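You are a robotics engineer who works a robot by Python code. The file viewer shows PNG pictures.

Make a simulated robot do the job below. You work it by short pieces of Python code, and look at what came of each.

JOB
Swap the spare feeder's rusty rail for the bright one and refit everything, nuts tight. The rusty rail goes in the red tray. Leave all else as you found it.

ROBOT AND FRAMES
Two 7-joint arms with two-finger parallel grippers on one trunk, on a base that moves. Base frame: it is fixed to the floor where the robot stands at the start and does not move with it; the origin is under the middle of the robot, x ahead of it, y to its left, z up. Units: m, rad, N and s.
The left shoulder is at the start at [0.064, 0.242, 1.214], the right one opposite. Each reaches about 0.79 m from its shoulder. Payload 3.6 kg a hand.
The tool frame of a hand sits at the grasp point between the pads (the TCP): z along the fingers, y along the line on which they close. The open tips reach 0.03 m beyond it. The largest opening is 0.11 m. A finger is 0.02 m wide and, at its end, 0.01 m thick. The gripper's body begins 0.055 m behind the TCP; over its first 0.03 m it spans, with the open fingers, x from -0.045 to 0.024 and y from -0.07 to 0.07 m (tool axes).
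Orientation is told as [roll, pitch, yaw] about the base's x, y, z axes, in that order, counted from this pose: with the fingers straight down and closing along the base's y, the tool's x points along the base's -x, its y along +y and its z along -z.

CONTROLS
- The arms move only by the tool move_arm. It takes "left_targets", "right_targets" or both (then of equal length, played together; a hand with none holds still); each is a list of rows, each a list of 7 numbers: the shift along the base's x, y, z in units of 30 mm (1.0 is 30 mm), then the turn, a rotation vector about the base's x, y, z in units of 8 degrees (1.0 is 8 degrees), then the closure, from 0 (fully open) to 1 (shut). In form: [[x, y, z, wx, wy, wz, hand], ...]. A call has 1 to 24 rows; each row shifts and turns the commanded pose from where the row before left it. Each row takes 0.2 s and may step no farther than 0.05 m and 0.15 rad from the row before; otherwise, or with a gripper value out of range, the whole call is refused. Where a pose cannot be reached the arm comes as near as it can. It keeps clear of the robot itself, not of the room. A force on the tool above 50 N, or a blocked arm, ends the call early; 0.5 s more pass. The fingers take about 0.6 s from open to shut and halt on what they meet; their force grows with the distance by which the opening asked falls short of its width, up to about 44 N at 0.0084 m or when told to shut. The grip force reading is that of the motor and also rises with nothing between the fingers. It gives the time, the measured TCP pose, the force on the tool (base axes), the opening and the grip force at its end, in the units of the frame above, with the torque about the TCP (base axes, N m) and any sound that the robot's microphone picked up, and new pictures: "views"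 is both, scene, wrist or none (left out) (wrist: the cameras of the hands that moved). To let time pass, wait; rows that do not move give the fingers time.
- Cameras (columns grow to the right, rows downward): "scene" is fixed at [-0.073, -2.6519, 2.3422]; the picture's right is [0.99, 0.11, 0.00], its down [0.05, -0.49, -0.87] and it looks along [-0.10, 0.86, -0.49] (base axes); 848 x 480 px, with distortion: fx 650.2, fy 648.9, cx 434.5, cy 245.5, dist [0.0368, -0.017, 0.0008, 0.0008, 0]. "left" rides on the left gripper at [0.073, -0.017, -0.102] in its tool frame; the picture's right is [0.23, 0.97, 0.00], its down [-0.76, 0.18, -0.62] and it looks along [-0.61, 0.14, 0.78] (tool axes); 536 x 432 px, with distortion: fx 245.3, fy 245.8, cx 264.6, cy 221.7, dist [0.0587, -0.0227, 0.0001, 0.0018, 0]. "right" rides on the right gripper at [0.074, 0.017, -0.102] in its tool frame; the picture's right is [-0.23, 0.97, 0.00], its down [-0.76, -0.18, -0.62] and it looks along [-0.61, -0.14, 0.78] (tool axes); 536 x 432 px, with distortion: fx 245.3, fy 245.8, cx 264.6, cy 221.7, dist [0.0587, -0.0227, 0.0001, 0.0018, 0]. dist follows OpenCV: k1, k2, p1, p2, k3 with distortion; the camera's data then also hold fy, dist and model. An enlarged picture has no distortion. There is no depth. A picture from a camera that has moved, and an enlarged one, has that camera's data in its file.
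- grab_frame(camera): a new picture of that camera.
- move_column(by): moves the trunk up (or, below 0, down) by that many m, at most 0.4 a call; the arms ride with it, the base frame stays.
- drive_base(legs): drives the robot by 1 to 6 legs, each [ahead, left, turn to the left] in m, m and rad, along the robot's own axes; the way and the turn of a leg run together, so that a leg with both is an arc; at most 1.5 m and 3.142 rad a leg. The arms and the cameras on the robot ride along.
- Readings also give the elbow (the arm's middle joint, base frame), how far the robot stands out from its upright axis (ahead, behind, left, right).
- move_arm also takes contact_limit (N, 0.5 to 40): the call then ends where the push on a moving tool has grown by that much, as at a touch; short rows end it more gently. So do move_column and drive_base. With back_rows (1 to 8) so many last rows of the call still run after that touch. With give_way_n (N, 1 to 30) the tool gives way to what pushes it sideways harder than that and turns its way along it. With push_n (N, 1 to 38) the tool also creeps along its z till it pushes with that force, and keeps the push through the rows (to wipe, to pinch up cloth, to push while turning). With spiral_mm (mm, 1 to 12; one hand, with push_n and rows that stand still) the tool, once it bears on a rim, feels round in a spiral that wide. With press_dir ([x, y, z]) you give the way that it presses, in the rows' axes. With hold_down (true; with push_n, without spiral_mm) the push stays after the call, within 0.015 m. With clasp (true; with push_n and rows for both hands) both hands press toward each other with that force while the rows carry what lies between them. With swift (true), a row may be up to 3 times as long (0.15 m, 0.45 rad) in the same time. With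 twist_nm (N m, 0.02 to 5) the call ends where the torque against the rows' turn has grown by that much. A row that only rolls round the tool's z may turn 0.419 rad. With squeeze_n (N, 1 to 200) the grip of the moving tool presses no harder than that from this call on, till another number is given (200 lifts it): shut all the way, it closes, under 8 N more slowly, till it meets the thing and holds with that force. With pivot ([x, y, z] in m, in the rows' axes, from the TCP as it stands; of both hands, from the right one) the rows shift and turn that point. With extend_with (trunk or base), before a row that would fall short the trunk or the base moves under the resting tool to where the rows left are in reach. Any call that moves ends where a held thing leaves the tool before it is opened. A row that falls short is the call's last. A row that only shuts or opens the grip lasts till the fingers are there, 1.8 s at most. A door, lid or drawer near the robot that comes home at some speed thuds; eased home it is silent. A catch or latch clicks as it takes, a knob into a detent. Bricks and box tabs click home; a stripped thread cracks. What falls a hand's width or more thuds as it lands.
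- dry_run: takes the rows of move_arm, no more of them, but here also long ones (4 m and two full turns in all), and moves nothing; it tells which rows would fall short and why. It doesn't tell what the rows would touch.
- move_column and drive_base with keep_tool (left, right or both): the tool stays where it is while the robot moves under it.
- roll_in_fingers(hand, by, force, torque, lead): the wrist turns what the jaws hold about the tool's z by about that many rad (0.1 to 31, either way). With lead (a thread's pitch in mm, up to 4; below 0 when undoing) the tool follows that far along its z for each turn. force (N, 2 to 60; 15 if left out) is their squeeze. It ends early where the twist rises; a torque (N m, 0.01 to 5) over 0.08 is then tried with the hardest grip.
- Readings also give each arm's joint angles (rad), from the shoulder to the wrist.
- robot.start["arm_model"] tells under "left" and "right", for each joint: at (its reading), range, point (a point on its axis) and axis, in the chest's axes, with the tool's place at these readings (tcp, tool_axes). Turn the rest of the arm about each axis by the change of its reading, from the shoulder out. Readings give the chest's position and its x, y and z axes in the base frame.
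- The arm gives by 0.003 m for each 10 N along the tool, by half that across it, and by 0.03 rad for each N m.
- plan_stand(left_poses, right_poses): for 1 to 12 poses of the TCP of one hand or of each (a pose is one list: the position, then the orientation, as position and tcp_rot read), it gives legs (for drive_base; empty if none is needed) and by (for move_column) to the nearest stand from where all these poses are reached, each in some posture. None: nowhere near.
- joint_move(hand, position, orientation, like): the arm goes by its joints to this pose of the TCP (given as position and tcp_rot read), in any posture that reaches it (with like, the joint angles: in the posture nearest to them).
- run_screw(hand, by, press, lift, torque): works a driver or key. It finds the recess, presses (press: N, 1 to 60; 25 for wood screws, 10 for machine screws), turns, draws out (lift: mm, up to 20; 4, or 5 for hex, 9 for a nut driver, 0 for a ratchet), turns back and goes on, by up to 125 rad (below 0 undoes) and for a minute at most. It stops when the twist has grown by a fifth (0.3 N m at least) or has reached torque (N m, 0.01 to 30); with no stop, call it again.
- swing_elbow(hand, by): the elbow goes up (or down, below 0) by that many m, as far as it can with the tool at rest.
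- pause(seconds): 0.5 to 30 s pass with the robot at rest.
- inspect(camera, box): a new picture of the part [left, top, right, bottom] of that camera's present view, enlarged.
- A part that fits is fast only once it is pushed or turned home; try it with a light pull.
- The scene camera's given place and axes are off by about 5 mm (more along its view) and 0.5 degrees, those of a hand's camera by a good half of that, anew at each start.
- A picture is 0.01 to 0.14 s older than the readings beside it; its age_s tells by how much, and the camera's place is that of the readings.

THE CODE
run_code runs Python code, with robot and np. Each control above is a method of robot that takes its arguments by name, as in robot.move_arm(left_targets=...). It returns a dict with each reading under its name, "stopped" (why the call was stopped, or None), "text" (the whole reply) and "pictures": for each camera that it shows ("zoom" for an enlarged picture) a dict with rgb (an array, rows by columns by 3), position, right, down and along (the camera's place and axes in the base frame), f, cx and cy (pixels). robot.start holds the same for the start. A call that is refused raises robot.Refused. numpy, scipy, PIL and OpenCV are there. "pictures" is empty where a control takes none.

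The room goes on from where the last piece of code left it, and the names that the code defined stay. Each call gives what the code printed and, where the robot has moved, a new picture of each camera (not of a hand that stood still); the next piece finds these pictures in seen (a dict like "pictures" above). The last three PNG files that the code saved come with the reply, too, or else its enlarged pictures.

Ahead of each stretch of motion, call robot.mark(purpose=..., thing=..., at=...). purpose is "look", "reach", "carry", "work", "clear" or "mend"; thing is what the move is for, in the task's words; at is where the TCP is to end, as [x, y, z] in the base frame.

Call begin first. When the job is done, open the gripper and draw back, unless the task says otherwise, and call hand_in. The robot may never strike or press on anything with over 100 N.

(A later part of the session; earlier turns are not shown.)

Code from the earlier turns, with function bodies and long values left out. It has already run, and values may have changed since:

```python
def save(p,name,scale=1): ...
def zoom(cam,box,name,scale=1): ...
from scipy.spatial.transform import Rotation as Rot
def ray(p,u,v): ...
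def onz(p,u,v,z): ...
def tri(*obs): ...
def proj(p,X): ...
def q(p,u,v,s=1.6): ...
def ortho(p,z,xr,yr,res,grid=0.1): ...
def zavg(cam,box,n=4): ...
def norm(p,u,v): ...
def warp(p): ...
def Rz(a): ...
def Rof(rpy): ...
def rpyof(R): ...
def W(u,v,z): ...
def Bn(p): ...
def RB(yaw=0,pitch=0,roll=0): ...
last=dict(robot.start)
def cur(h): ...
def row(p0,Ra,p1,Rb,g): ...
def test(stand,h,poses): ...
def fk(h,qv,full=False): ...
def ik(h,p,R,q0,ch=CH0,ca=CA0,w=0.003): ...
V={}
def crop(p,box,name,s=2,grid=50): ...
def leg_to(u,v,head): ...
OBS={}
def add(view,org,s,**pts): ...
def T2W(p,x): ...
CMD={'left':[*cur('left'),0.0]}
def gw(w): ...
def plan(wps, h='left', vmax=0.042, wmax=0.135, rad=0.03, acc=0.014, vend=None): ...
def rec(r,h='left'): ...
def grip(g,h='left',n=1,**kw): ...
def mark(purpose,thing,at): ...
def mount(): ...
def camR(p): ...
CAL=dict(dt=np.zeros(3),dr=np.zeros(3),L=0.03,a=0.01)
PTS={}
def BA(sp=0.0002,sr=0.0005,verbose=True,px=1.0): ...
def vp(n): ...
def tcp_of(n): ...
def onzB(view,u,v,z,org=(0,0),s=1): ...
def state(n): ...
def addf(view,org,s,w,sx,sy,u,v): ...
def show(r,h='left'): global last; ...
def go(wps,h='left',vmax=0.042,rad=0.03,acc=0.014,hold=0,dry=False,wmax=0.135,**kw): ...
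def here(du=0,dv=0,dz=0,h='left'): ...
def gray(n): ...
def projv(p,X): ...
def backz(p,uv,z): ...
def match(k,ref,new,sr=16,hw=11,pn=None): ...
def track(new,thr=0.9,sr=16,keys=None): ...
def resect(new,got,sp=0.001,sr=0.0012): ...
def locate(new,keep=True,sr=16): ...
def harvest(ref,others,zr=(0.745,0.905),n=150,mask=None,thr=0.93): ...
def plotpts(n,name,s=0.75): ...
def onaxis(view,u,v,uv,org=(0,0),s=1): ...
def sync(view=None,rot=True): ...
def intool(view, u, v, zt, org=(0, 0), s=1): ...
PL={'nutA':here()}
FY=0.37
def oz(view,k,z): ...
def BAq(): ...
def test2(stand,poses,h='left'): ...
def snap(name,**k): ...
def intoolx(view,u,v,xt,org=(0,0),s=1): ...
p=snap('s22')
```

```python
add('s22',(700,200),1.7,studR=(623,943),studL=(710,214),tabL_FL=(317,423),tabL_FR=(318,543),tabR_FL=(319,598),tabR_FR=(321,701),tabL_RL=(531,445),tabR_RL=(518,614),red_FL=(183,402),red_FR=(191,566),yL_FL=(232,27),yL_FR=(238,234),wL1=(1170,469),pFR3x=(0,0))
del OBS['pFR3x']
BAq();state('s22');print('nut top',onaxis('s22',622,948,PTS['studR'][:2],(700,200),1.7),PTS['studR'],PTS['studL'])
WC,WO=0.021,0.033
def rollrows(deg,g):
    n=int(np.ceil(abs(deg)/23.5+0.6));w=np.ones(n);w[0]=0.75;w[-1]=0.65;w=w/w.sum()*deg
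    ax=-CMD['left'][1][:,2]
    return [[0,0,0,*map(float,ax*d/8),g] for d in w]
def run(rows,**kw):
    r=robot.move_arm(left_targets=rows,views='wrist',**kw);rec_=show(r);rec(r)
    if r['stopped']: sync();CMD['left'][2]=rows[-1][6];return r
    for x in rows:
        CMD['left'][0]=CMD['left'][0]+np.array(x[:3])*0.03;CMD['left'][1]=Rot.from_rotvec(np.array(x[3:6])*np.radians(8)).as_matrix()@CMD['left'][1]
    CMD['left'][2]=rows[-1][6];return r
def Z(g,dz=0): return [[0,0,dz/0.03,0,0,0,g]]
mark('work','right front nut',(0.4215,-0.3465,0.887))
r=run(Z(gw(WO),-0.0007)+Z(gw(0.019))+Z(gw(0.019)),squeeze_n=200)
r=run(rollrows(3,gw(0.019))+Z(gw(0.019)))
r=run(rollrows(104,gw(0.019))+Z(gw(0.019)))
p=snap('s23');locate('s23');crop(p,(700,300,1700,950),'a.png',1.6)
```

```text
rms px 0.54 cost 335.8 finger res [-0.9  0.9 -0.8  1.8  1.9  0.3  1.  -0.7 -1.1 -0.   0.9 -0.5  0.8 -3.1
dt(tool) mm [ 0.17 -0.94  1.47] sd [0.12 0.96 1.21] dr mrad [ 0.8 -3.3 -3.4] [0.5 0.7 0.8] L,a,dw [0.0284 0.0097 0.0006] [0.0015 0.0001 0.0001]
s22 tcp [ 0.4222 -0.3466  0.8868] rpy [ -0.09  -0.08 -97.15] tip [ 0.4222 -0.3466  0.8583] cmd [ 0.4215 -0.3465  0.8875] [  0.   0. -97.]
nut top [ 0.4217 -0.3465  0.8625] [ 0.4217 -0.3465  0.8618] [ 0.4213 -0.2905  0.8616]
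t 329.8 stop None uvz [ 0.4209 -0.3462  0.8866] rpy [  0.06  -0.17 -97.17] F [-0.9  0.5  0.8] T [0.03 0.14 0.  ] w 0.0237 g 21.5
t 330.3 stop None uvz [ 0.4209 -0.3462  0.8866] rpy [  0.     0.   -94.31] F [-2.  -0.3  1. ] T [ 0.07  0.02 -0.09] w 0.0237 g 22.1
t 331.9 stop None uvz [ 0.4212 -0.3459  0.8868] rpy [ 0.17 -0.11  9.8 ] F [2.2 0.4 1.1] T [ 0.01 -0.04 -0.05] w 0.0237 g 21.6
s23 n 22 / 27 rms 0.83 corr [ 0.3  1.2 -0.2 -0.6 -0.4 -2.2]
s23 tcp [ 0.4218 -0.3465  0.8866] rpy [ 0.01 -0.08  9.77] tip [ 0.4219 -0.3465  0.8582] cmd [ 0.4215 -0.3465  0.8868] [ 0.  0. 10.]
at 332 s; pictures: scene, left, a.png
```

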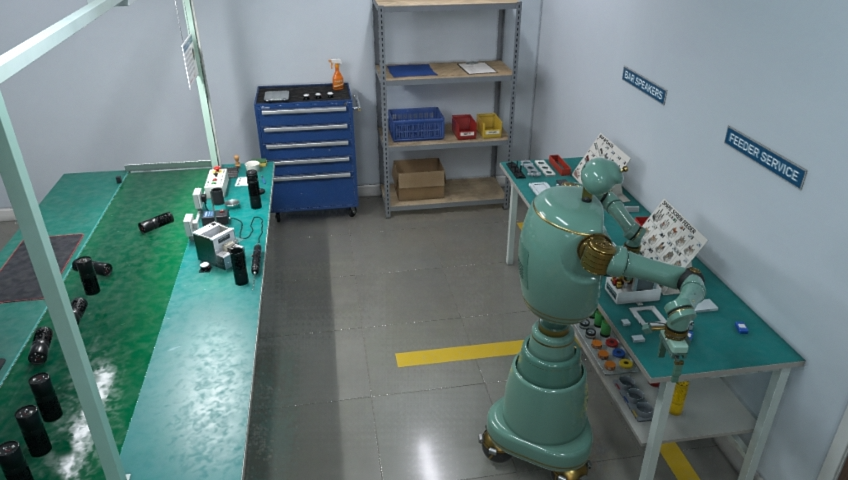

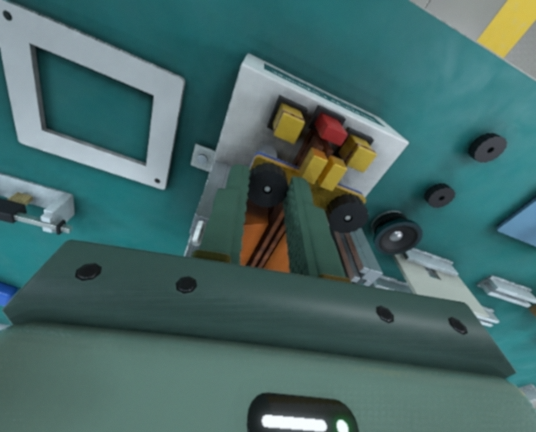

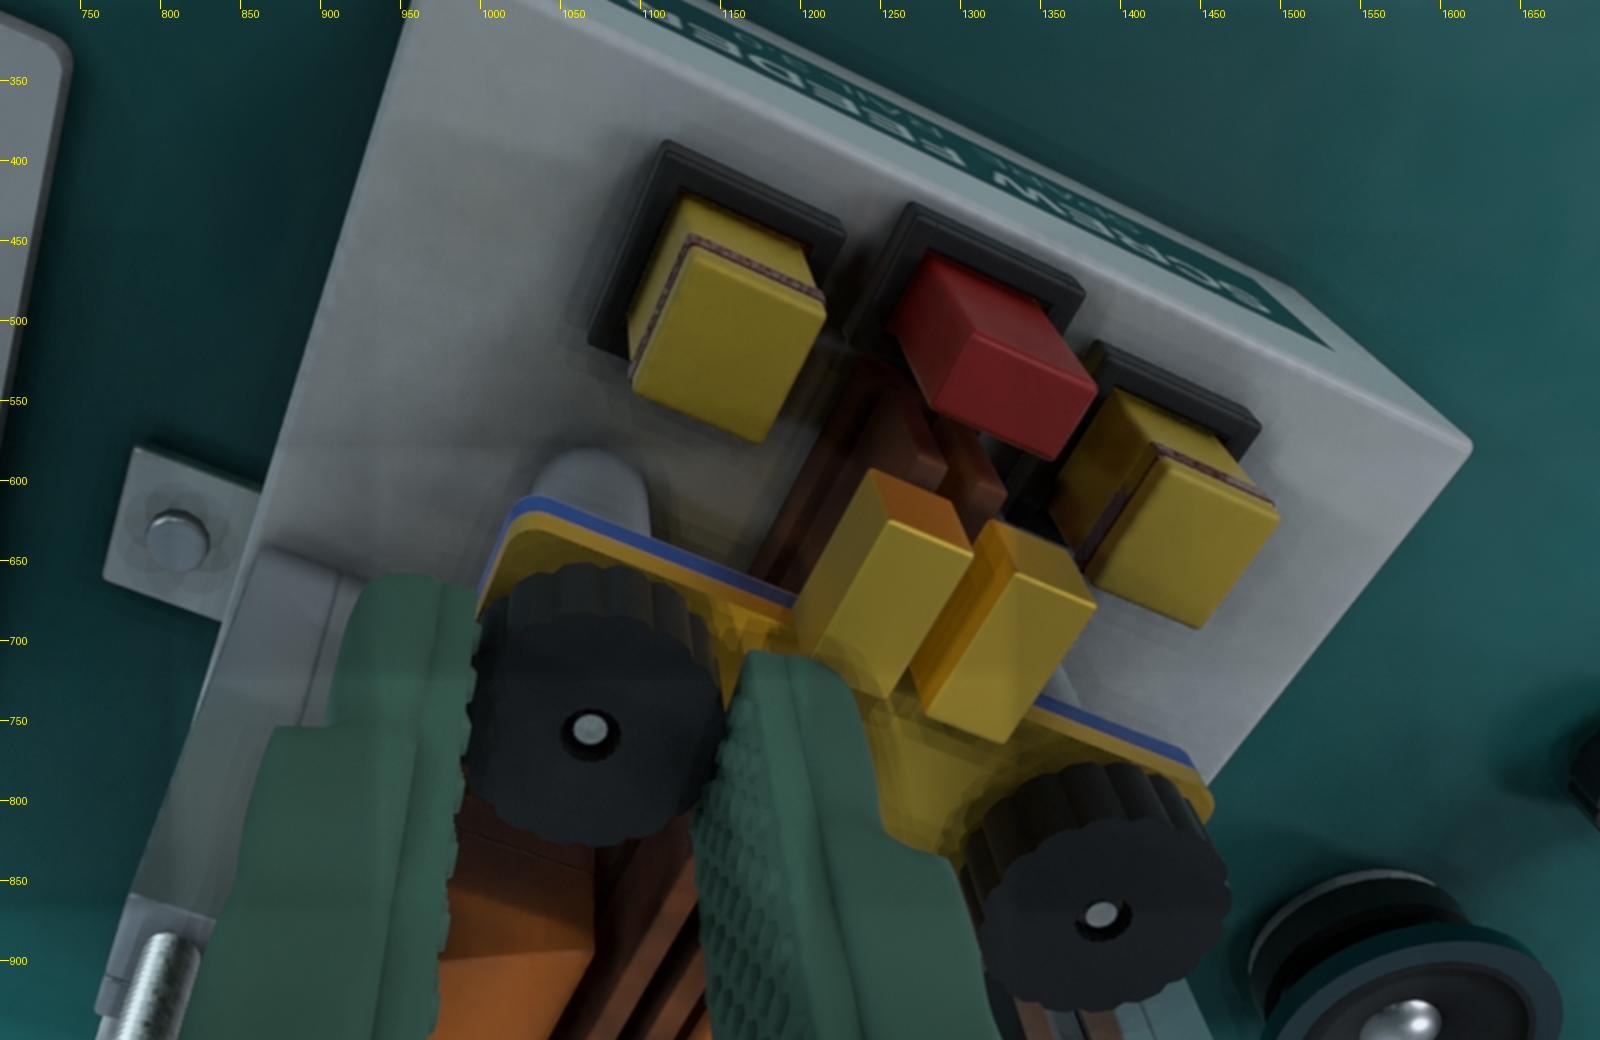

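```python
def stroke(deg,dz=0.0,wc=WC,**kw):
    rows=Z(gw(WO))+rollrows(-deg,gw(WO))+Z(gw(WO))+Z(gw(wc))+rollrows(deg,gw(wc))+Z(gw(wc),dz)
    return run(rows,**kw)
for i in range(11):
    r=stroke(107,dz=0.0001)
    if r['stopped']: break
p=snap('s24');locate('s24');crop(p,(700,300,1700,950),'a.png',1.6)
```

```text
t 336.1 stop None uvz [ 0.4214 -0.3458  0.8864] rpy [ 0.   -0.23 10.03] F [1.4 1.8 0.3] T [-0.04 -0.08 -0.02] w 0.0244 g 14.0
t 340.0 stop None uvz [ 0.421  -0.346   0.8869] rpy [ 0.17 -0.34 10.31] F [ 2.8 -0.6  4.3] T [ 0.1  -0.08  0.01] w 0.0239 g 11.8
t 344.5 stop None uvz [ 0.4212 -0.3461  0.887 ] rpy [ 0.34 -0.29  9.91] F [5.2 2.5 0.8] T [ 0.12 -0.1  -0.02] w 0.0243 g 15.1
t 349.2 stop None uvz [ 0.4217 -0.3455  0.887 ] rpy [ 0.23 -0.17  9.91] F [ 1.9 -0.2  1.2] T [ 0.05 -0.05  0.01] w 0.0237 g 12.8
t 353.1 stop None uvz [ 0.4214 -0.3454  0.8863] rpy [-0.11 -0.11 10.03] F [ 2.7 -0.9  1.1] T [-0.03 -0.07  0.02] w 0.024 g 14.8
t 358.1 stop None uvz [ 0.4217 -0.3456  0.8859] rpy [ 0.23 -0.23  9.91] F [-1.3 -0.5 -3.2] T [0.03 0.02 0.03] w 0.0239 g 12.0
t 362.3 stop None uvz [ 0.4214 -0.3463  0.8893] rpy [ 0.17 -0.34 10.03] F [1.4 3.8 1.3] T [ 0.13 -0.05  0.02] w 0.0242 g 13.3
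t 366.3 stop None uvz [ 0.4211 -0.3446  0.889 ] rpy [-0.11 -0.11 10.03] F [ 2.1  0.2 -0.6] T [-0.05 -0.09  0.01] w 0.0238 g 13.9
t 370.6 stop None uvz [ 0.4211 -0.3446  0.8886] rpy [0.11 0.11 9.85] F [0.8 0.5 0.7] T [ 0.09 -0.01  0.03] w 0.0236 g 11.5
t 374.8 stop None uvz [ 0.4216 -0.3446  0.8887] rpy [ 0.17  0.   10.08] F [1.4 2.8 1.9] T [-0.   -0.05 -0.04] w 0.0242 g 14.8
t 378.7 stop None uvz [ 0.4224 -0.3454  0.8888] rpy [ 0.06 -0.34 10.14] F [1.1 2.1 0.2] T [ 0.12 -0.06  0.01] w 0.024 g 13.5
s24 n 21 / 27 rms 0.87 corr [-0.1  0.8 -0.2  0.1 -0.4 -2.6]
s24 tcp [ 0.4222 -0.3462  0.8888] rpy [-0.01 -0.21  9.97] tip [ 0.4223 -0.3462  0.8604] cmd [ 0.4215 -0.3465  0.8879] [ 0.  0. 10.]
at 379 s; pictures: scene, a.png
```

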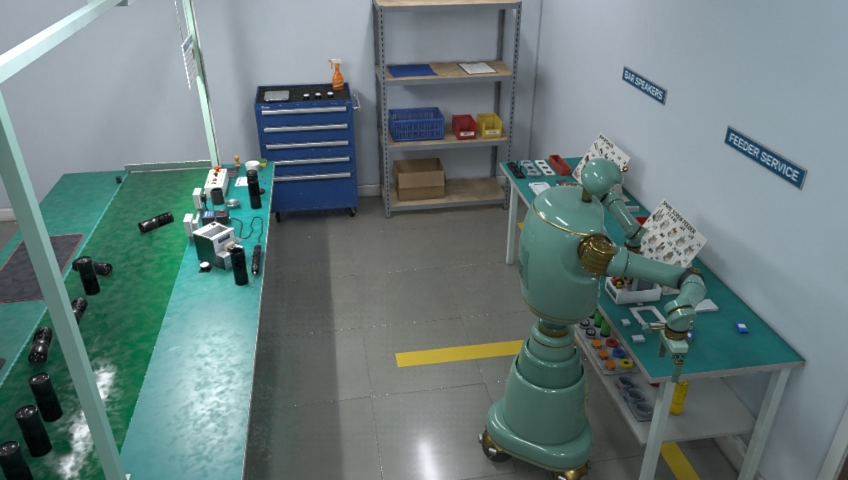

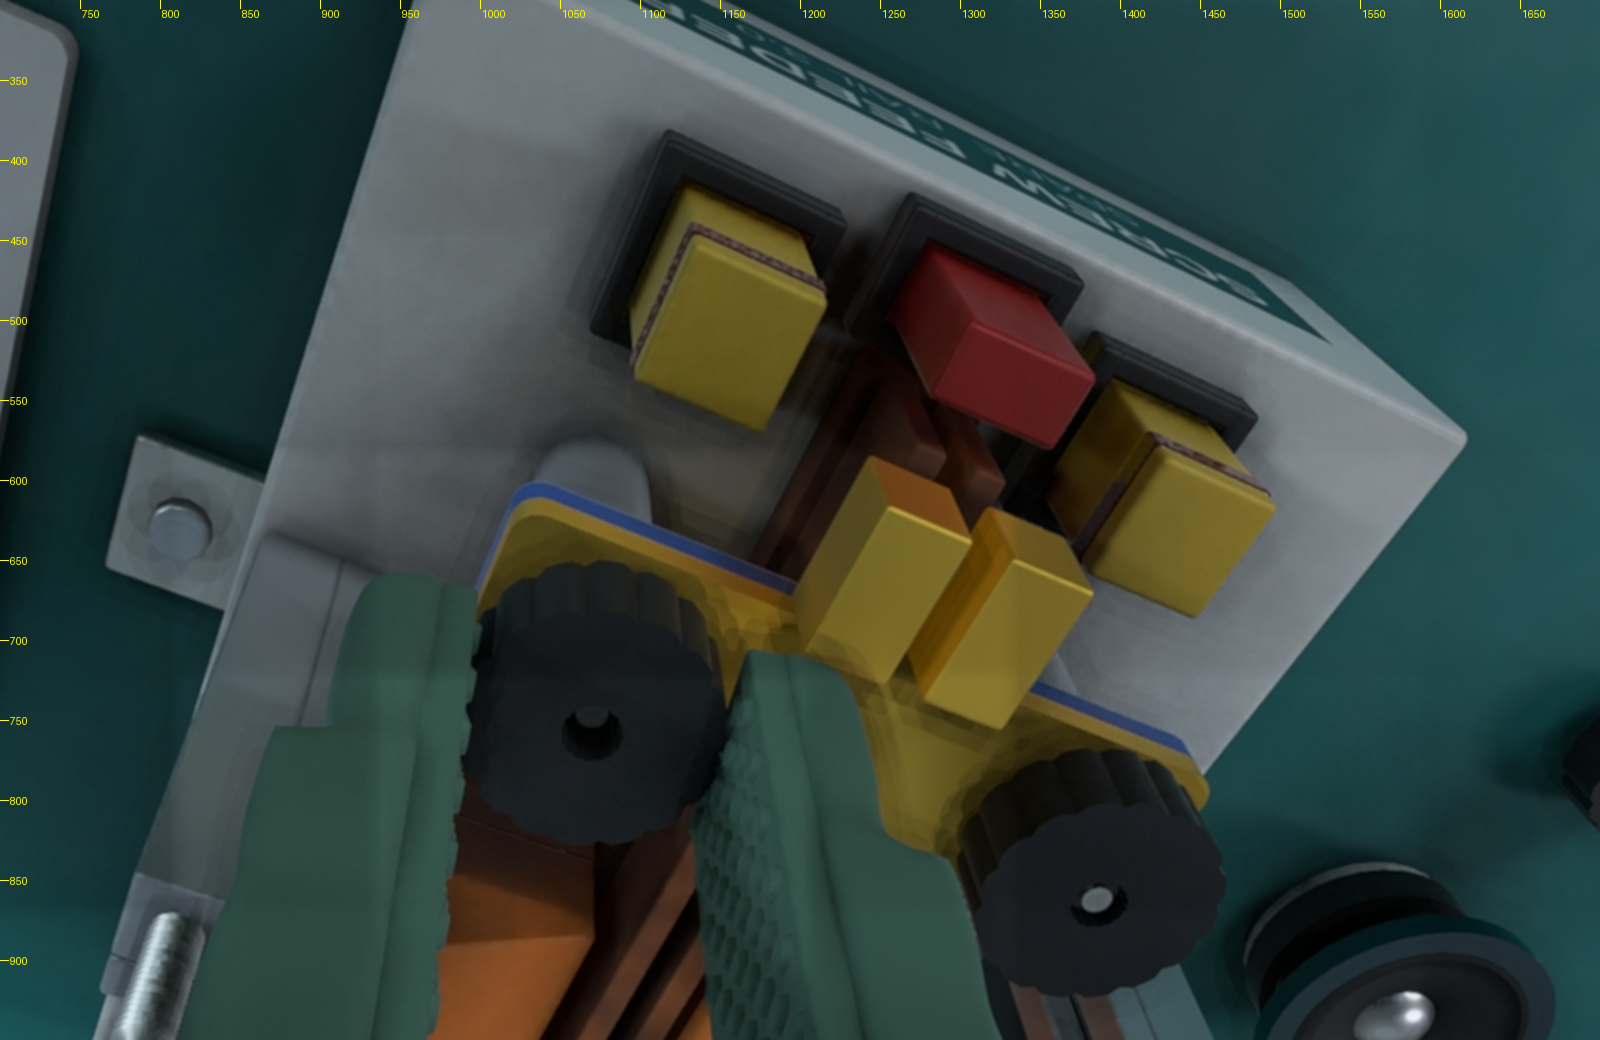

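```python
print('nut top',onaxis('s24',592,733,PTS['studR'][:2],(700,300),1.6),onaxis('s23',590,734,PTS['studR'][:2],(700,300),1.6))
for i in range(2):
    r=stroke(107,dz=0.0001)
    if r['stopped']: break
z0=here()
r=go([(here(dz=0.016),)],contact_limit=5,vmax=0.002,acc=0.002)
p=snap('s25',box=(170,70,440,250));locate('s25');save(p,'a.png',1.4)
```

```text
nut top [ 0.4217 -0.3465  0.8655] [ 0.4218 -0.3466  0.8627]
t 382.8 stop None uvz [ 0.4226 -0.3453  0.8886] rpy [ 0.17 -0.34 10.03] F [ 2.1 -0.1  1.5] T [ 0.02 -0.06 -0.01] w 0.0241 g 15.2
t 387.3 stop None uvz [ 0.4206 -0.3463  0.8871] rpy [ 0.34 -0.11 10.14] F [1. 1. 1.] T [ 0.04 -0.02  0.02] w 0.0239 g 12.3
t 390.1 stop None uvz [ 0.4202 -0.3474  0.9047] rpy [ 0.23 -0.06  9.91] F [-0.6  0.2  0.3] T [-0.01  0.02 -0.02] w 0.0239 g 12.2
s25 n 12 / 18 rms 0.75 corr [ 0.5 -0.1  1.  -0.8  0.2  0.9]
s25 tcp [ 0.4206 -0.3477  0.9046] rpy [ 0.21 -0.05  9.87] tip [ 0.4206 -0.3476  0.8762] cmd [ 0.4215 -0.3465  0.9041] [ 0.  0. 10.]
at 390 s; pictures: scene, left, a.png
```

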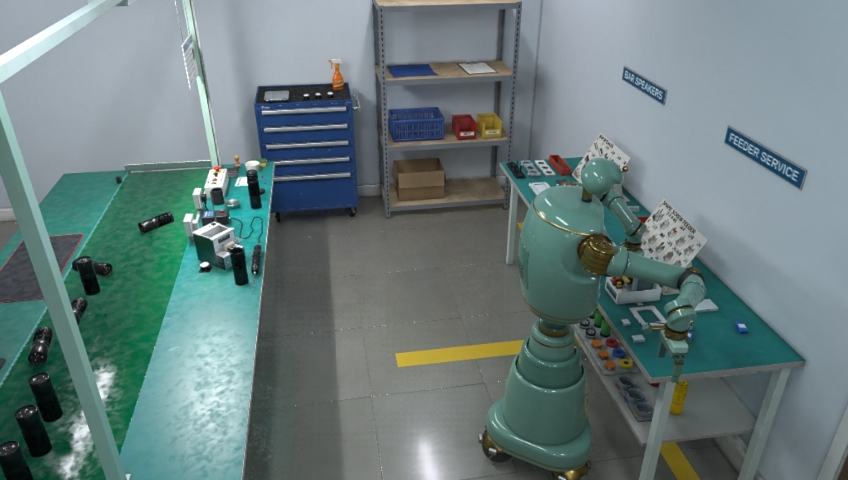

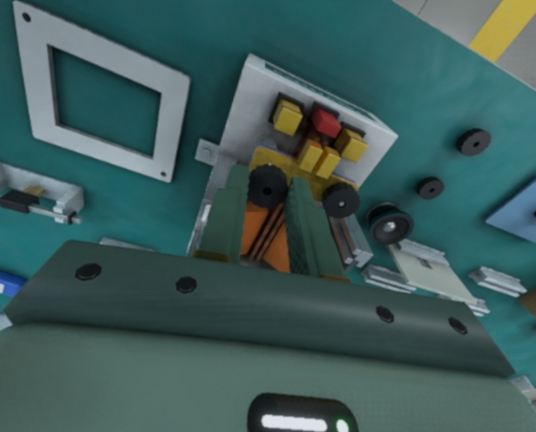

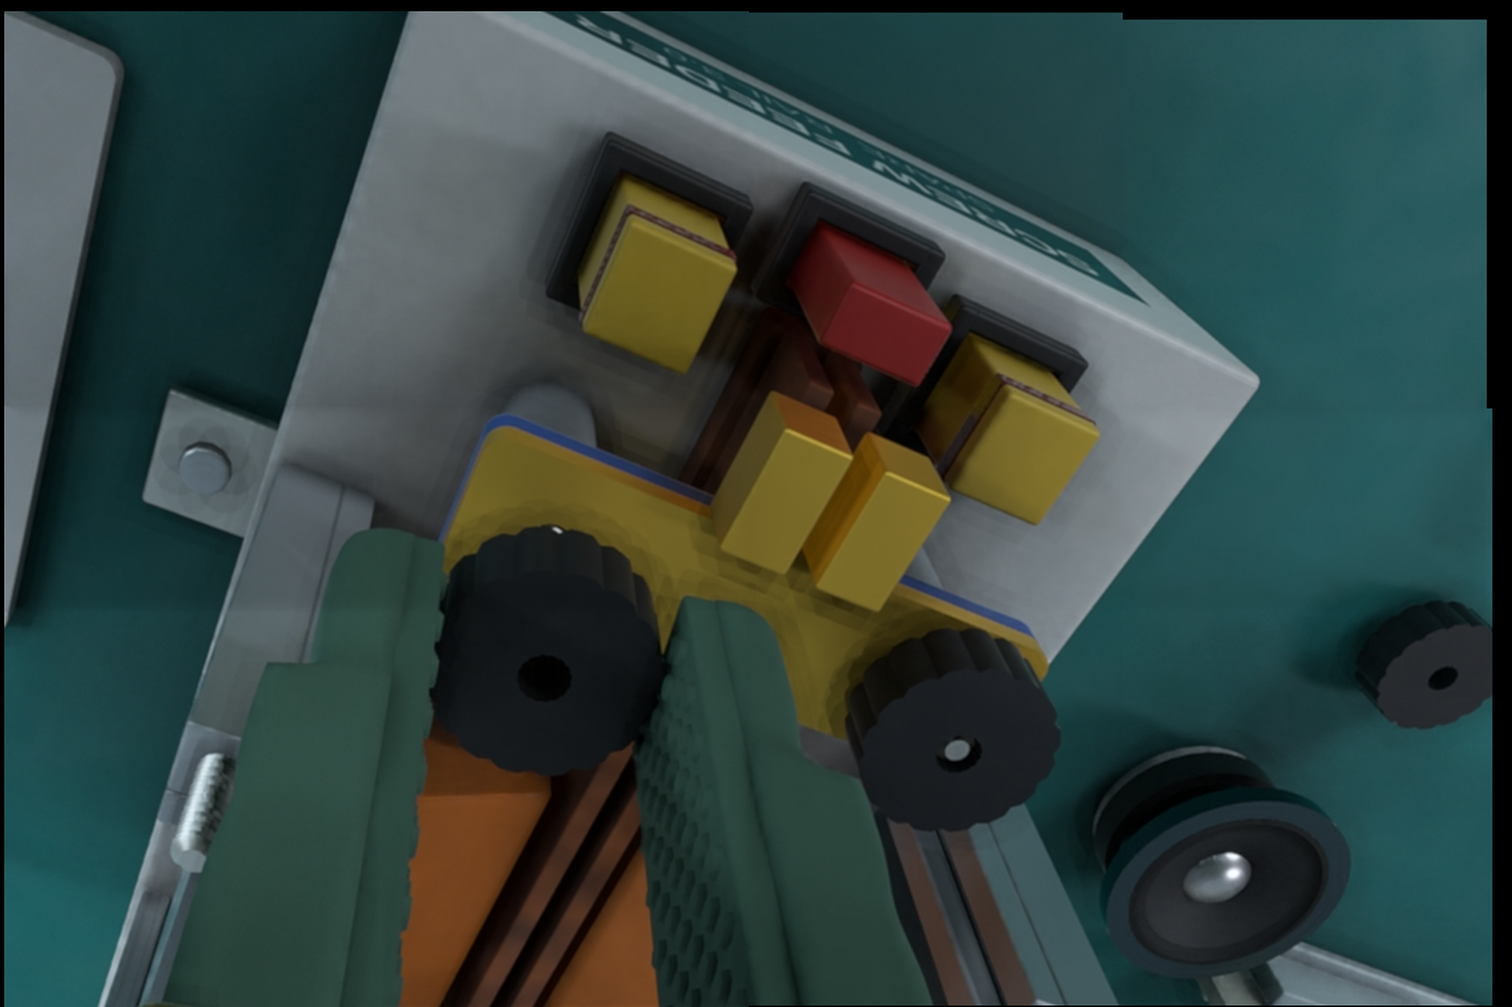

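```python
mark('carry','right front nut',(0.415,-0.095,0.788))
r=go([(here(dz=0.035),None,gw(0.02)),((0.415,-0.22,0.935),RB(FY)),((0.415,-0.095,0.89),),((0.415,-0.095,0.796),)])
r=go([((0.415,-0.095,0.781),)],contact_limit=3,vmax=0.0025,acc=0.003)
assert r['stopped']
mark('clear','right front nut',(0.415,-0.095,0.85))
r=grip(gw(0.036));PL['nutR']=here()
p=snap('nutR_down',box=(200,125,334,233));save(p,'b.png',1.5)
mark('reach','left front nut',(0.4213,-0.2905,0.887))
go([(here(dz=0.10),RB(-20)),((0.42,-0.2,0.95),RB(-110)),((0.4213,-0.2905,0.95),RB(-170),gw(0.033)),((0.4213,-0.2905,0.91),RB(-187))],dry=True)
print(last['left_joint angles'])
```

```text
t 392.9 stop None uvz [ 0.4128 -0.0949  0.7942] rpy [0.06 0.   0.29] F [-0.1  1.2  0.2] T [ 0.02 -0.04  0.03] w 0.0238 g 16.7
t 394.5 stop stopped in row 5 (left hand): the force on the tool changed by as much as was asked; the commanded pose now lies on the row's line, as far along as the tool got uvz [ 0.4146 -0.0932  0.7867] rpy [ 0.11 -0.11  0.34] F [1.2 0.5 1.5] T [-0.01 -0.05  0.01] w 0.0238 g 16.9
    stopped in row 5 (left hand): the force on the tool changed by as much as was asked; the commanded pose now lies on the row's line, as far along as the tool got
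t 395.1 stop None uvz [ 0.4147 -0.093   0.7862] rpy [0.11 0.   0.34] F [-0.1 -0.1  0.6] T [-0.02  0.04 -0.04] w 0.0355 g 0.0
27 every row is in reach
[1.012, 1.452, -1.7, 1.96, 1.384, -1.028, 1.103]
at 395 s; pictures: scene, left, b.png
```

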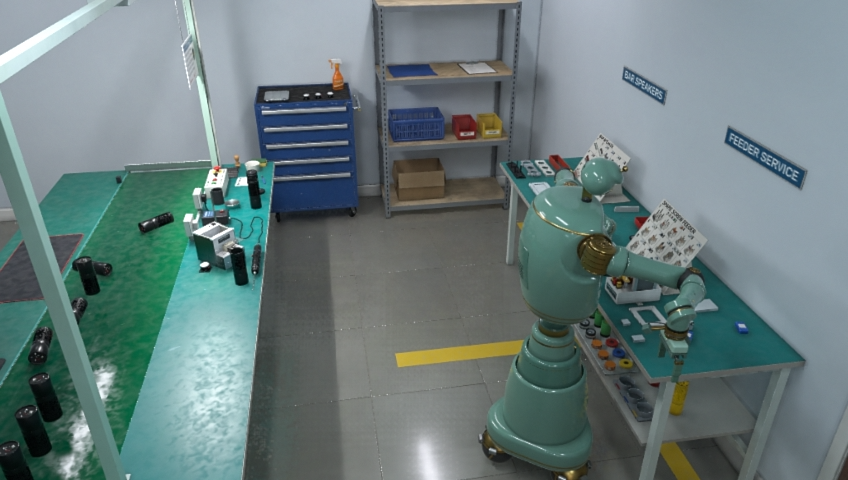

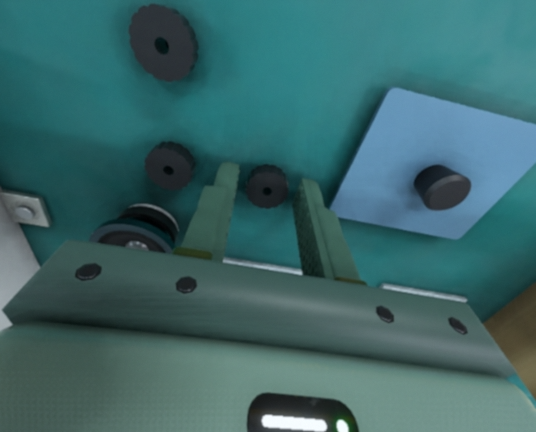

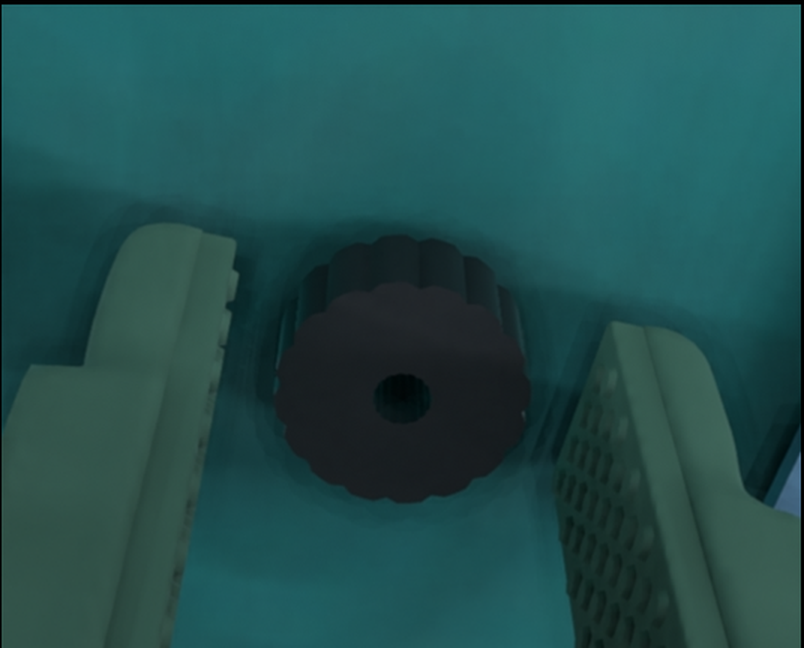

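```python
r=go([(here(dz=0.10),RB(-35)),((0.42,-0.2,0.95),RB(-115)),((0.4213,-0.2905,0.95),RB(-175),gw(0.033)),((0.4213,-0.2905,0.908),RB(-187))],wmax=0.148,vmax=0.045)
p=snap('s26');locate('s26');save(p,'a.png',0.75)
```

```text
rows 25
t 401.2 stop None uvz [ 0.4204 -0.2908  0.9083] rpy [  0.11  -0.11 173.04] F [-0.2  0.6 -0.1] T [-0.01 -0.03  0.02] w 0.0342 g 0.1
s26 n 7 / 7 rms 0.7 corr [-0.5  0.4  0.8  0.3 -0.6 -0.5]
s26 tcp [ 0.421  -0.2916  0.9085] rpy [  0.03  -0.08 172.91] tip [ 0.4209 -0.2916  0.88  ] cmd [ 0.4213 -0.2905  0.908 ] [  0.   0. 173.]
at 401 s; pictures: scene, left, a.png
```

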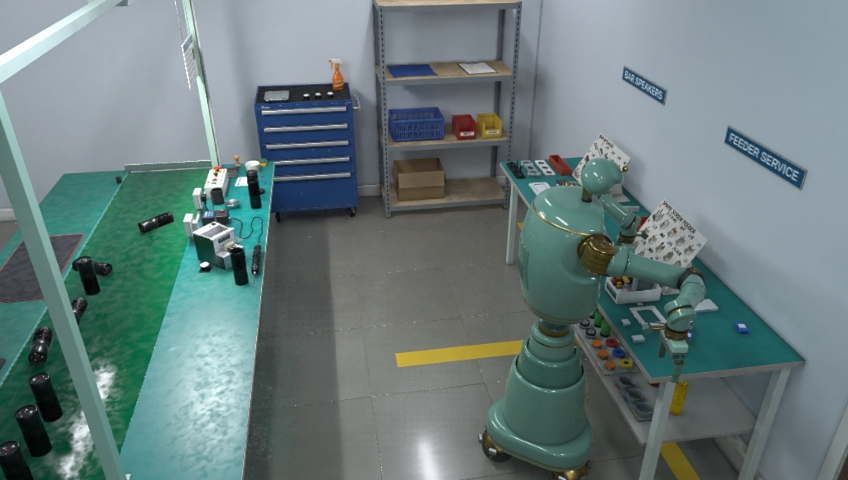

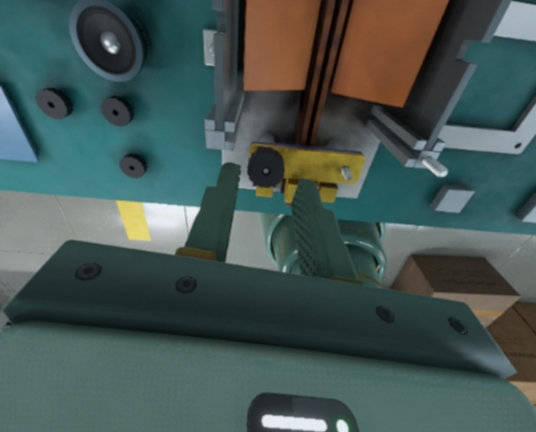

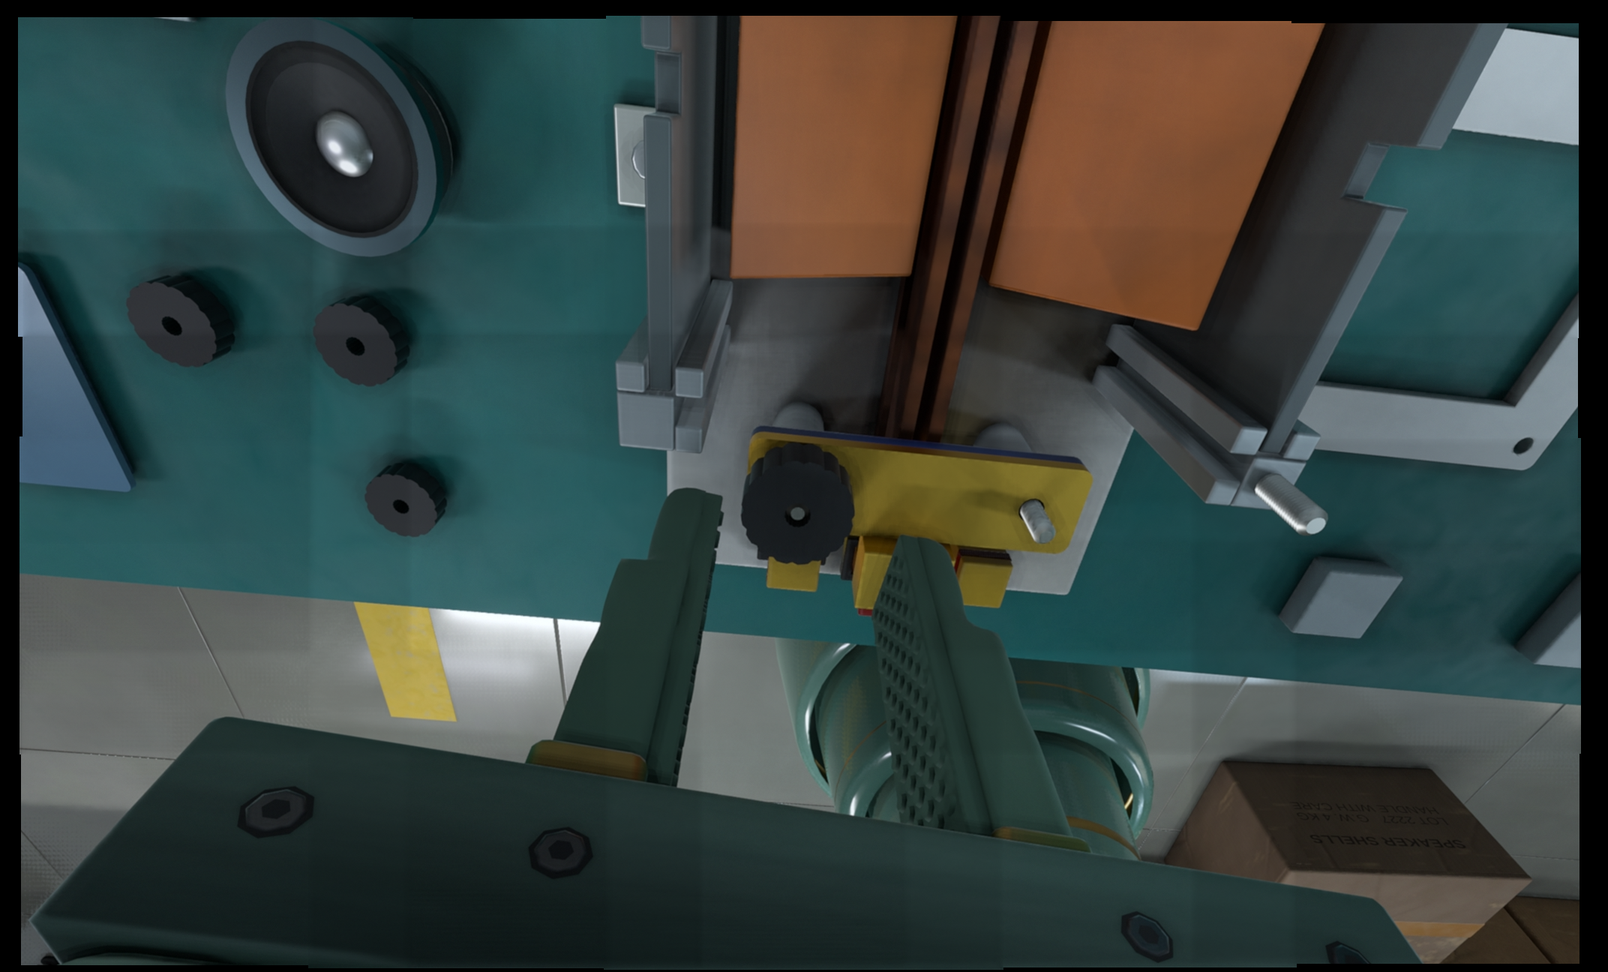

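```python
crop(V['s26'],(780,330,1830,850),'a.png',1.7)
crop(V['s26'],(1660,680,2120,920),'c.png',3)
r=go([((0.4213,-0.2903,0.8868),)],vmax=0.008,acc=0.004,hold=3)
p=snap('s27');locate('s27');crop(p,(750,330,1750,950),'b.png',1.6)
```

```text
t 402.7 stop None uvz [ 0.4205 -0.2921  0.8866] rpy [  0.11  -0.11 173.04] F [-0.7 -0.  -0.4] T [0.04 0.05 0.07] w 0.0342 g 0.0
s27 n 6 / 6 rms 0.57 corr [-1.5 -1.4  0.8 -0.2 -0.1 -0.1]
s27 tcp [ 0.421  -0.2921  0.8873] rpy [ -0.04  -0.02 172.91] tip [ 0.421  -0.2921  0.8588] cmd [ 0.4213 -0.2903  0.8868] [  0.   0. 173.]
at 403 s; pictures: scene, left, a.png, c.png, b.png
```

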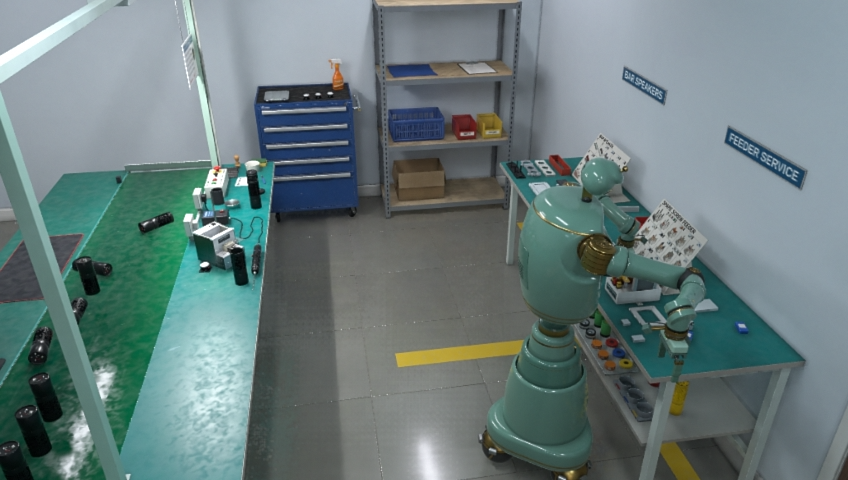

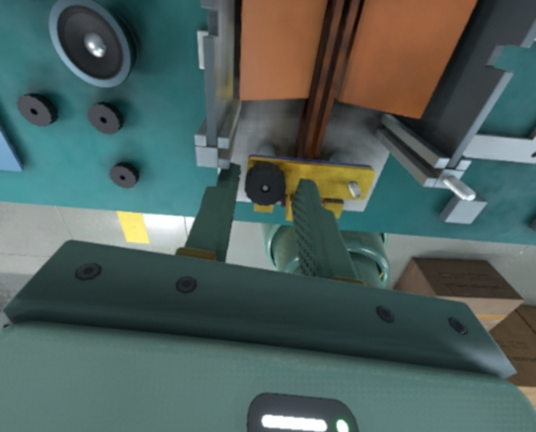

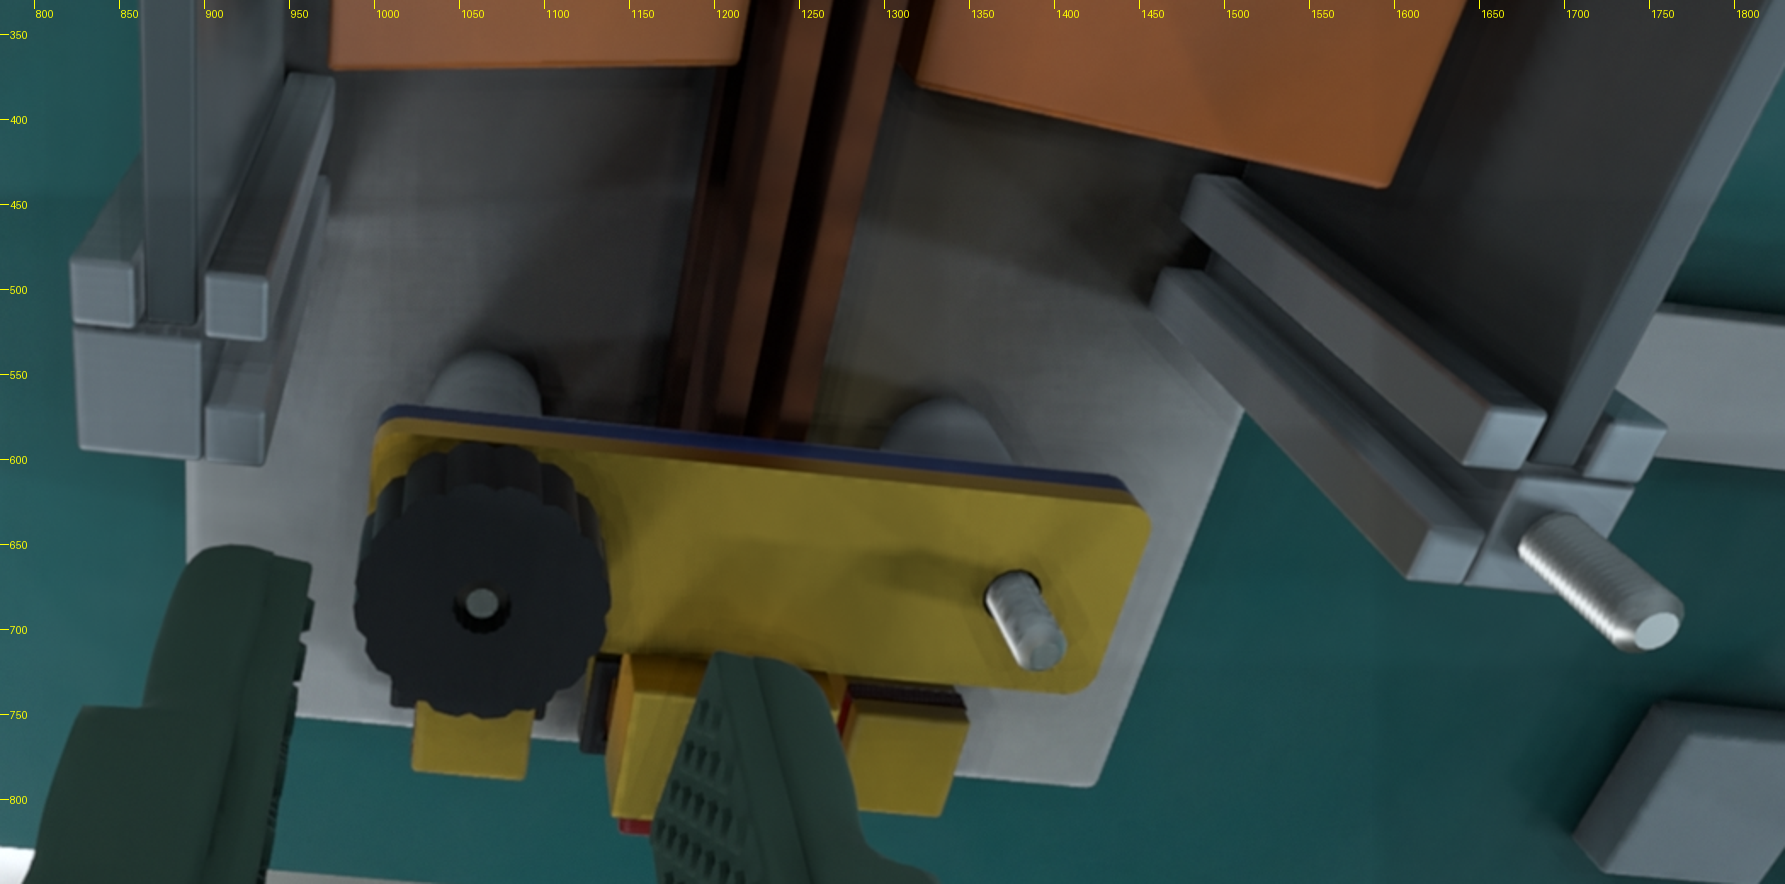

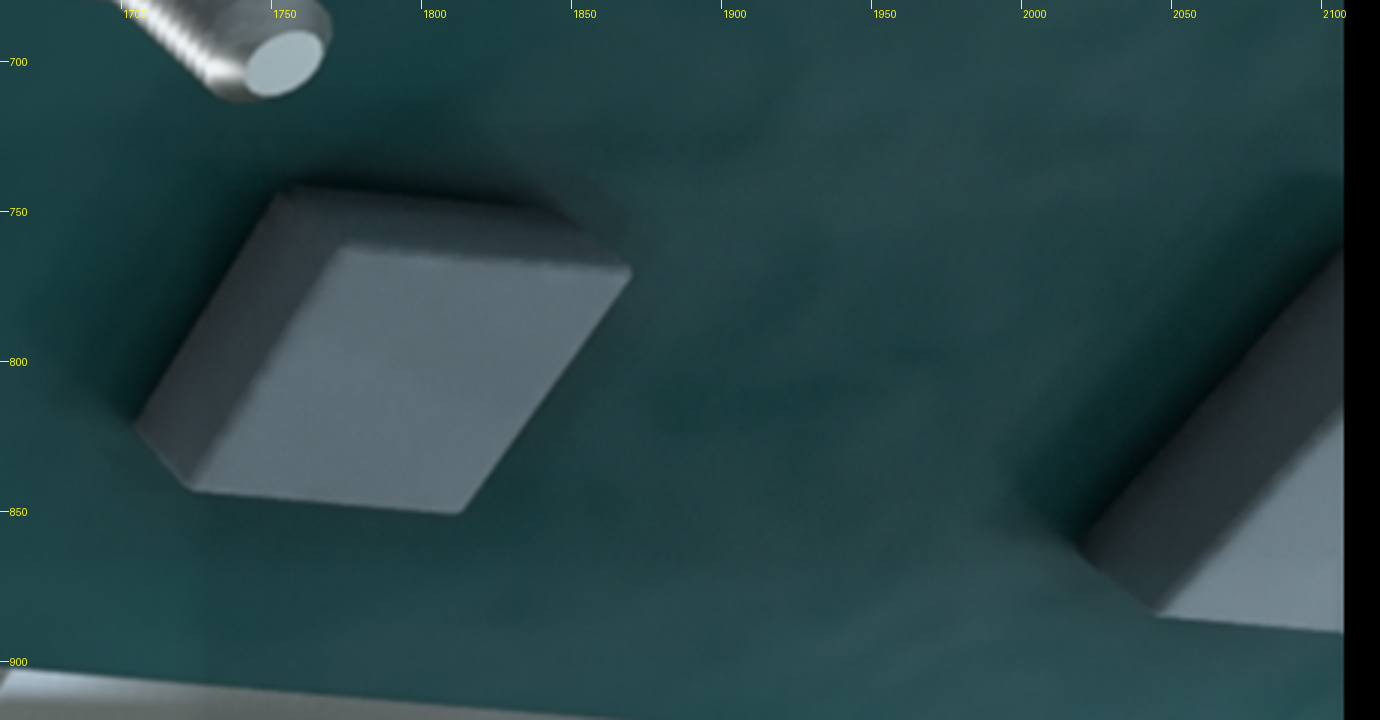

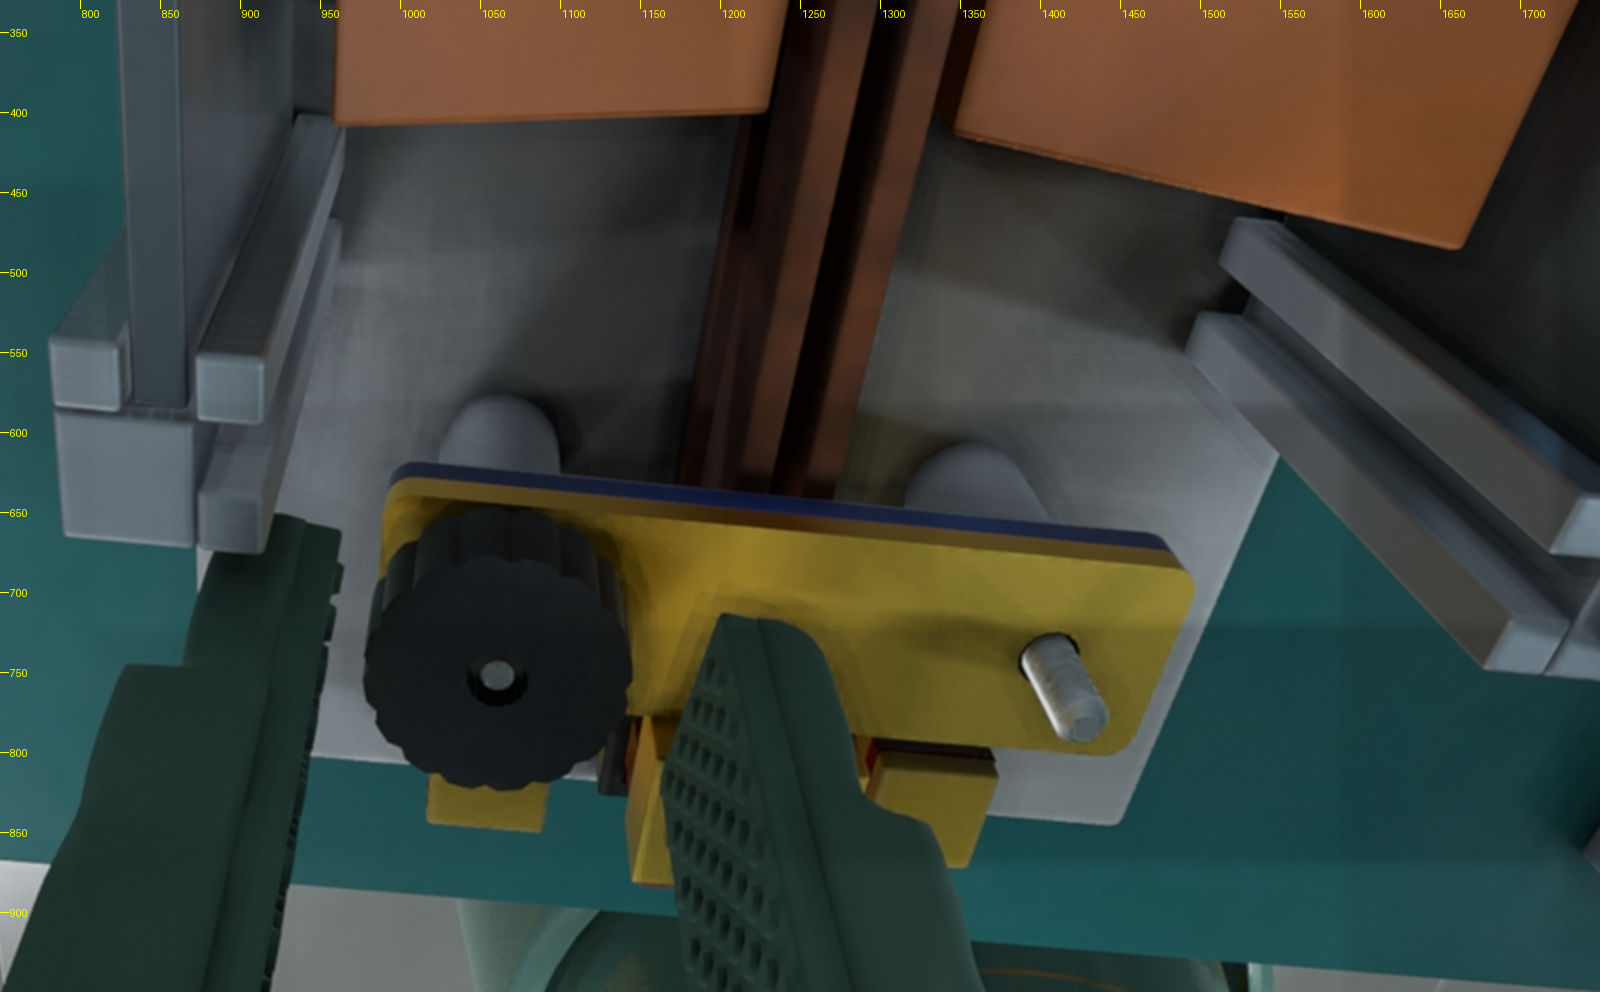

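```python
add('s26',(780,330),1.7,studL=(482,603),studR=(1044,654),studA=(1656,630),pFL1=(80,449),pFL3=(263,466),pFL6=(267,277),pFL5=(265,341),bTFR=(1094,786),yL_FL=(413,771),yL_FR=(524,779),yR_FR=(939,816),pFR3=(1408,579),pFR5=(1464,464),pFR7=(1667,428),wL2=(330,70),wL1=(739,65))
add('s27',(750,330),1.6,studL=(497,675),studR=(1084,725),pFL1=(65,535),pFL3=(262,554),pFL6=(264,358),pFL5=(262,424),bTFR=(1118,824),yL_FL=(427,822),yL_FR=(541,832),yR_FR=(966,868),pFR3=(1484,669),pFR5=(1552,553),wL2=(335,126),wL1=(768,112))
BAq();state('s27');print(PTS['studL'],PTS['studR'],PTS['pFR3'],PTS['pFR5'])
print('blk1',[onzB('s26',*x,0.7615,(1660,680),3) for x in [(342,245),(632,270),(460,514),(192,490)]],onzB('s26',135,425,0.7512,(1660,680),3),'blk2',onzB('s26',1157,613,0.7615,(1660,680),3),onzB('s26',1075,547,0.7512,(1660,680),3))
d=PTS['studL'][:2]-Bn(tcp_of('s27')[0])[:2];print(d)
mark('work','left front nut',(0.4213,-0.2905,0.887))
r=run([[*(W(d[0],d[1],-0.0004)/0.03),0,0,0,gw(WO)]]+Z(gw(WO))+Z(gw(0.019))+Z(gw(0.019)))
r=run(rollrows(105,gw(0.019))+Z(gw(0.019)))
p=snap('s28');locate('s28');crop(p,(700,100,1700,950),'a.png',1.3)
```

```text
rms px 0.54 cost 379.0 finger res [-0.7  0.8 -0.6  1.6  2.2  0.4  1.3 -0.7 -0.9 -0.   1.1 -0.4  1.1 -3.2
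dt(tool) mm [ 0.   -0.59  1.46] sd [0.11 0.96 1.21] dr mrad [ 1.1 -3.6 -3.3] [0.5 0.7 0.8] L,a,dw [0.0284 0.0097 0.0006] [0.0015 0.0001 0.0001]
s27 tcp [ 0.4215 -0.2917  0.8871] rpy [ -0.02  -0.03 172.98] tip [ 0.4215 -0.2917  0.8587] cmd [ 0.4213 -0.2903  0.8868] [  0.   0. 173.]
[ 0.4215 -0.2904  0.8616] [ 0.4219 -0.3464  0.8618] [ 0.4419 -0.3659  0.8808] [ 0.4523 -0.3652  0.8818]
blk1 [array([ 0.3691, -0.5044,  0.7615]), array([ 0.3695, -0.534 ,  0.7615]), array([ 0.3398, -0.5346,  0.7615]), array([ 0.3397, -0.5054,  0.7615])] [ 0.3406 -0.5043  0.7512] blk2 [ 0.3356 -0.6157  0.7615] [ 0.3364 -0.6141  0.7512]
[0.0001 0.0013]
t 403.8 stop None uvz [ 0.4201 -0.2896  0.8882] rpy [  0.    -0.17 173.04] F [-0.1  0.4  1.8] T [-0.01  0.    0.02] w 0.0235 g 21.9
t 405.4 stop None uvz [ 0.4196 -0.2898  0.8879] rpy [  0.11  -0.29 -81.88] F [ 0.  -5.1 -0.4] T [-0.21  0.08 -0.02] w 0.0235 g 21.9
s28 n 20 / 28 rms 0.98 corr [ 0.7  1.  -0.   0.7 -0.4 -1.4]
s28 tcp [ 0.4212 -0.2905  0.8884] rpy [  0.1   -0.22 -81.94] tip [ 0.4213 -0.2906  0.86  ] cmd [ 0.4214 -0.289   0.8864] [  0.   0. -82.]
at 405 s; pictures: scene, left, a.png
```

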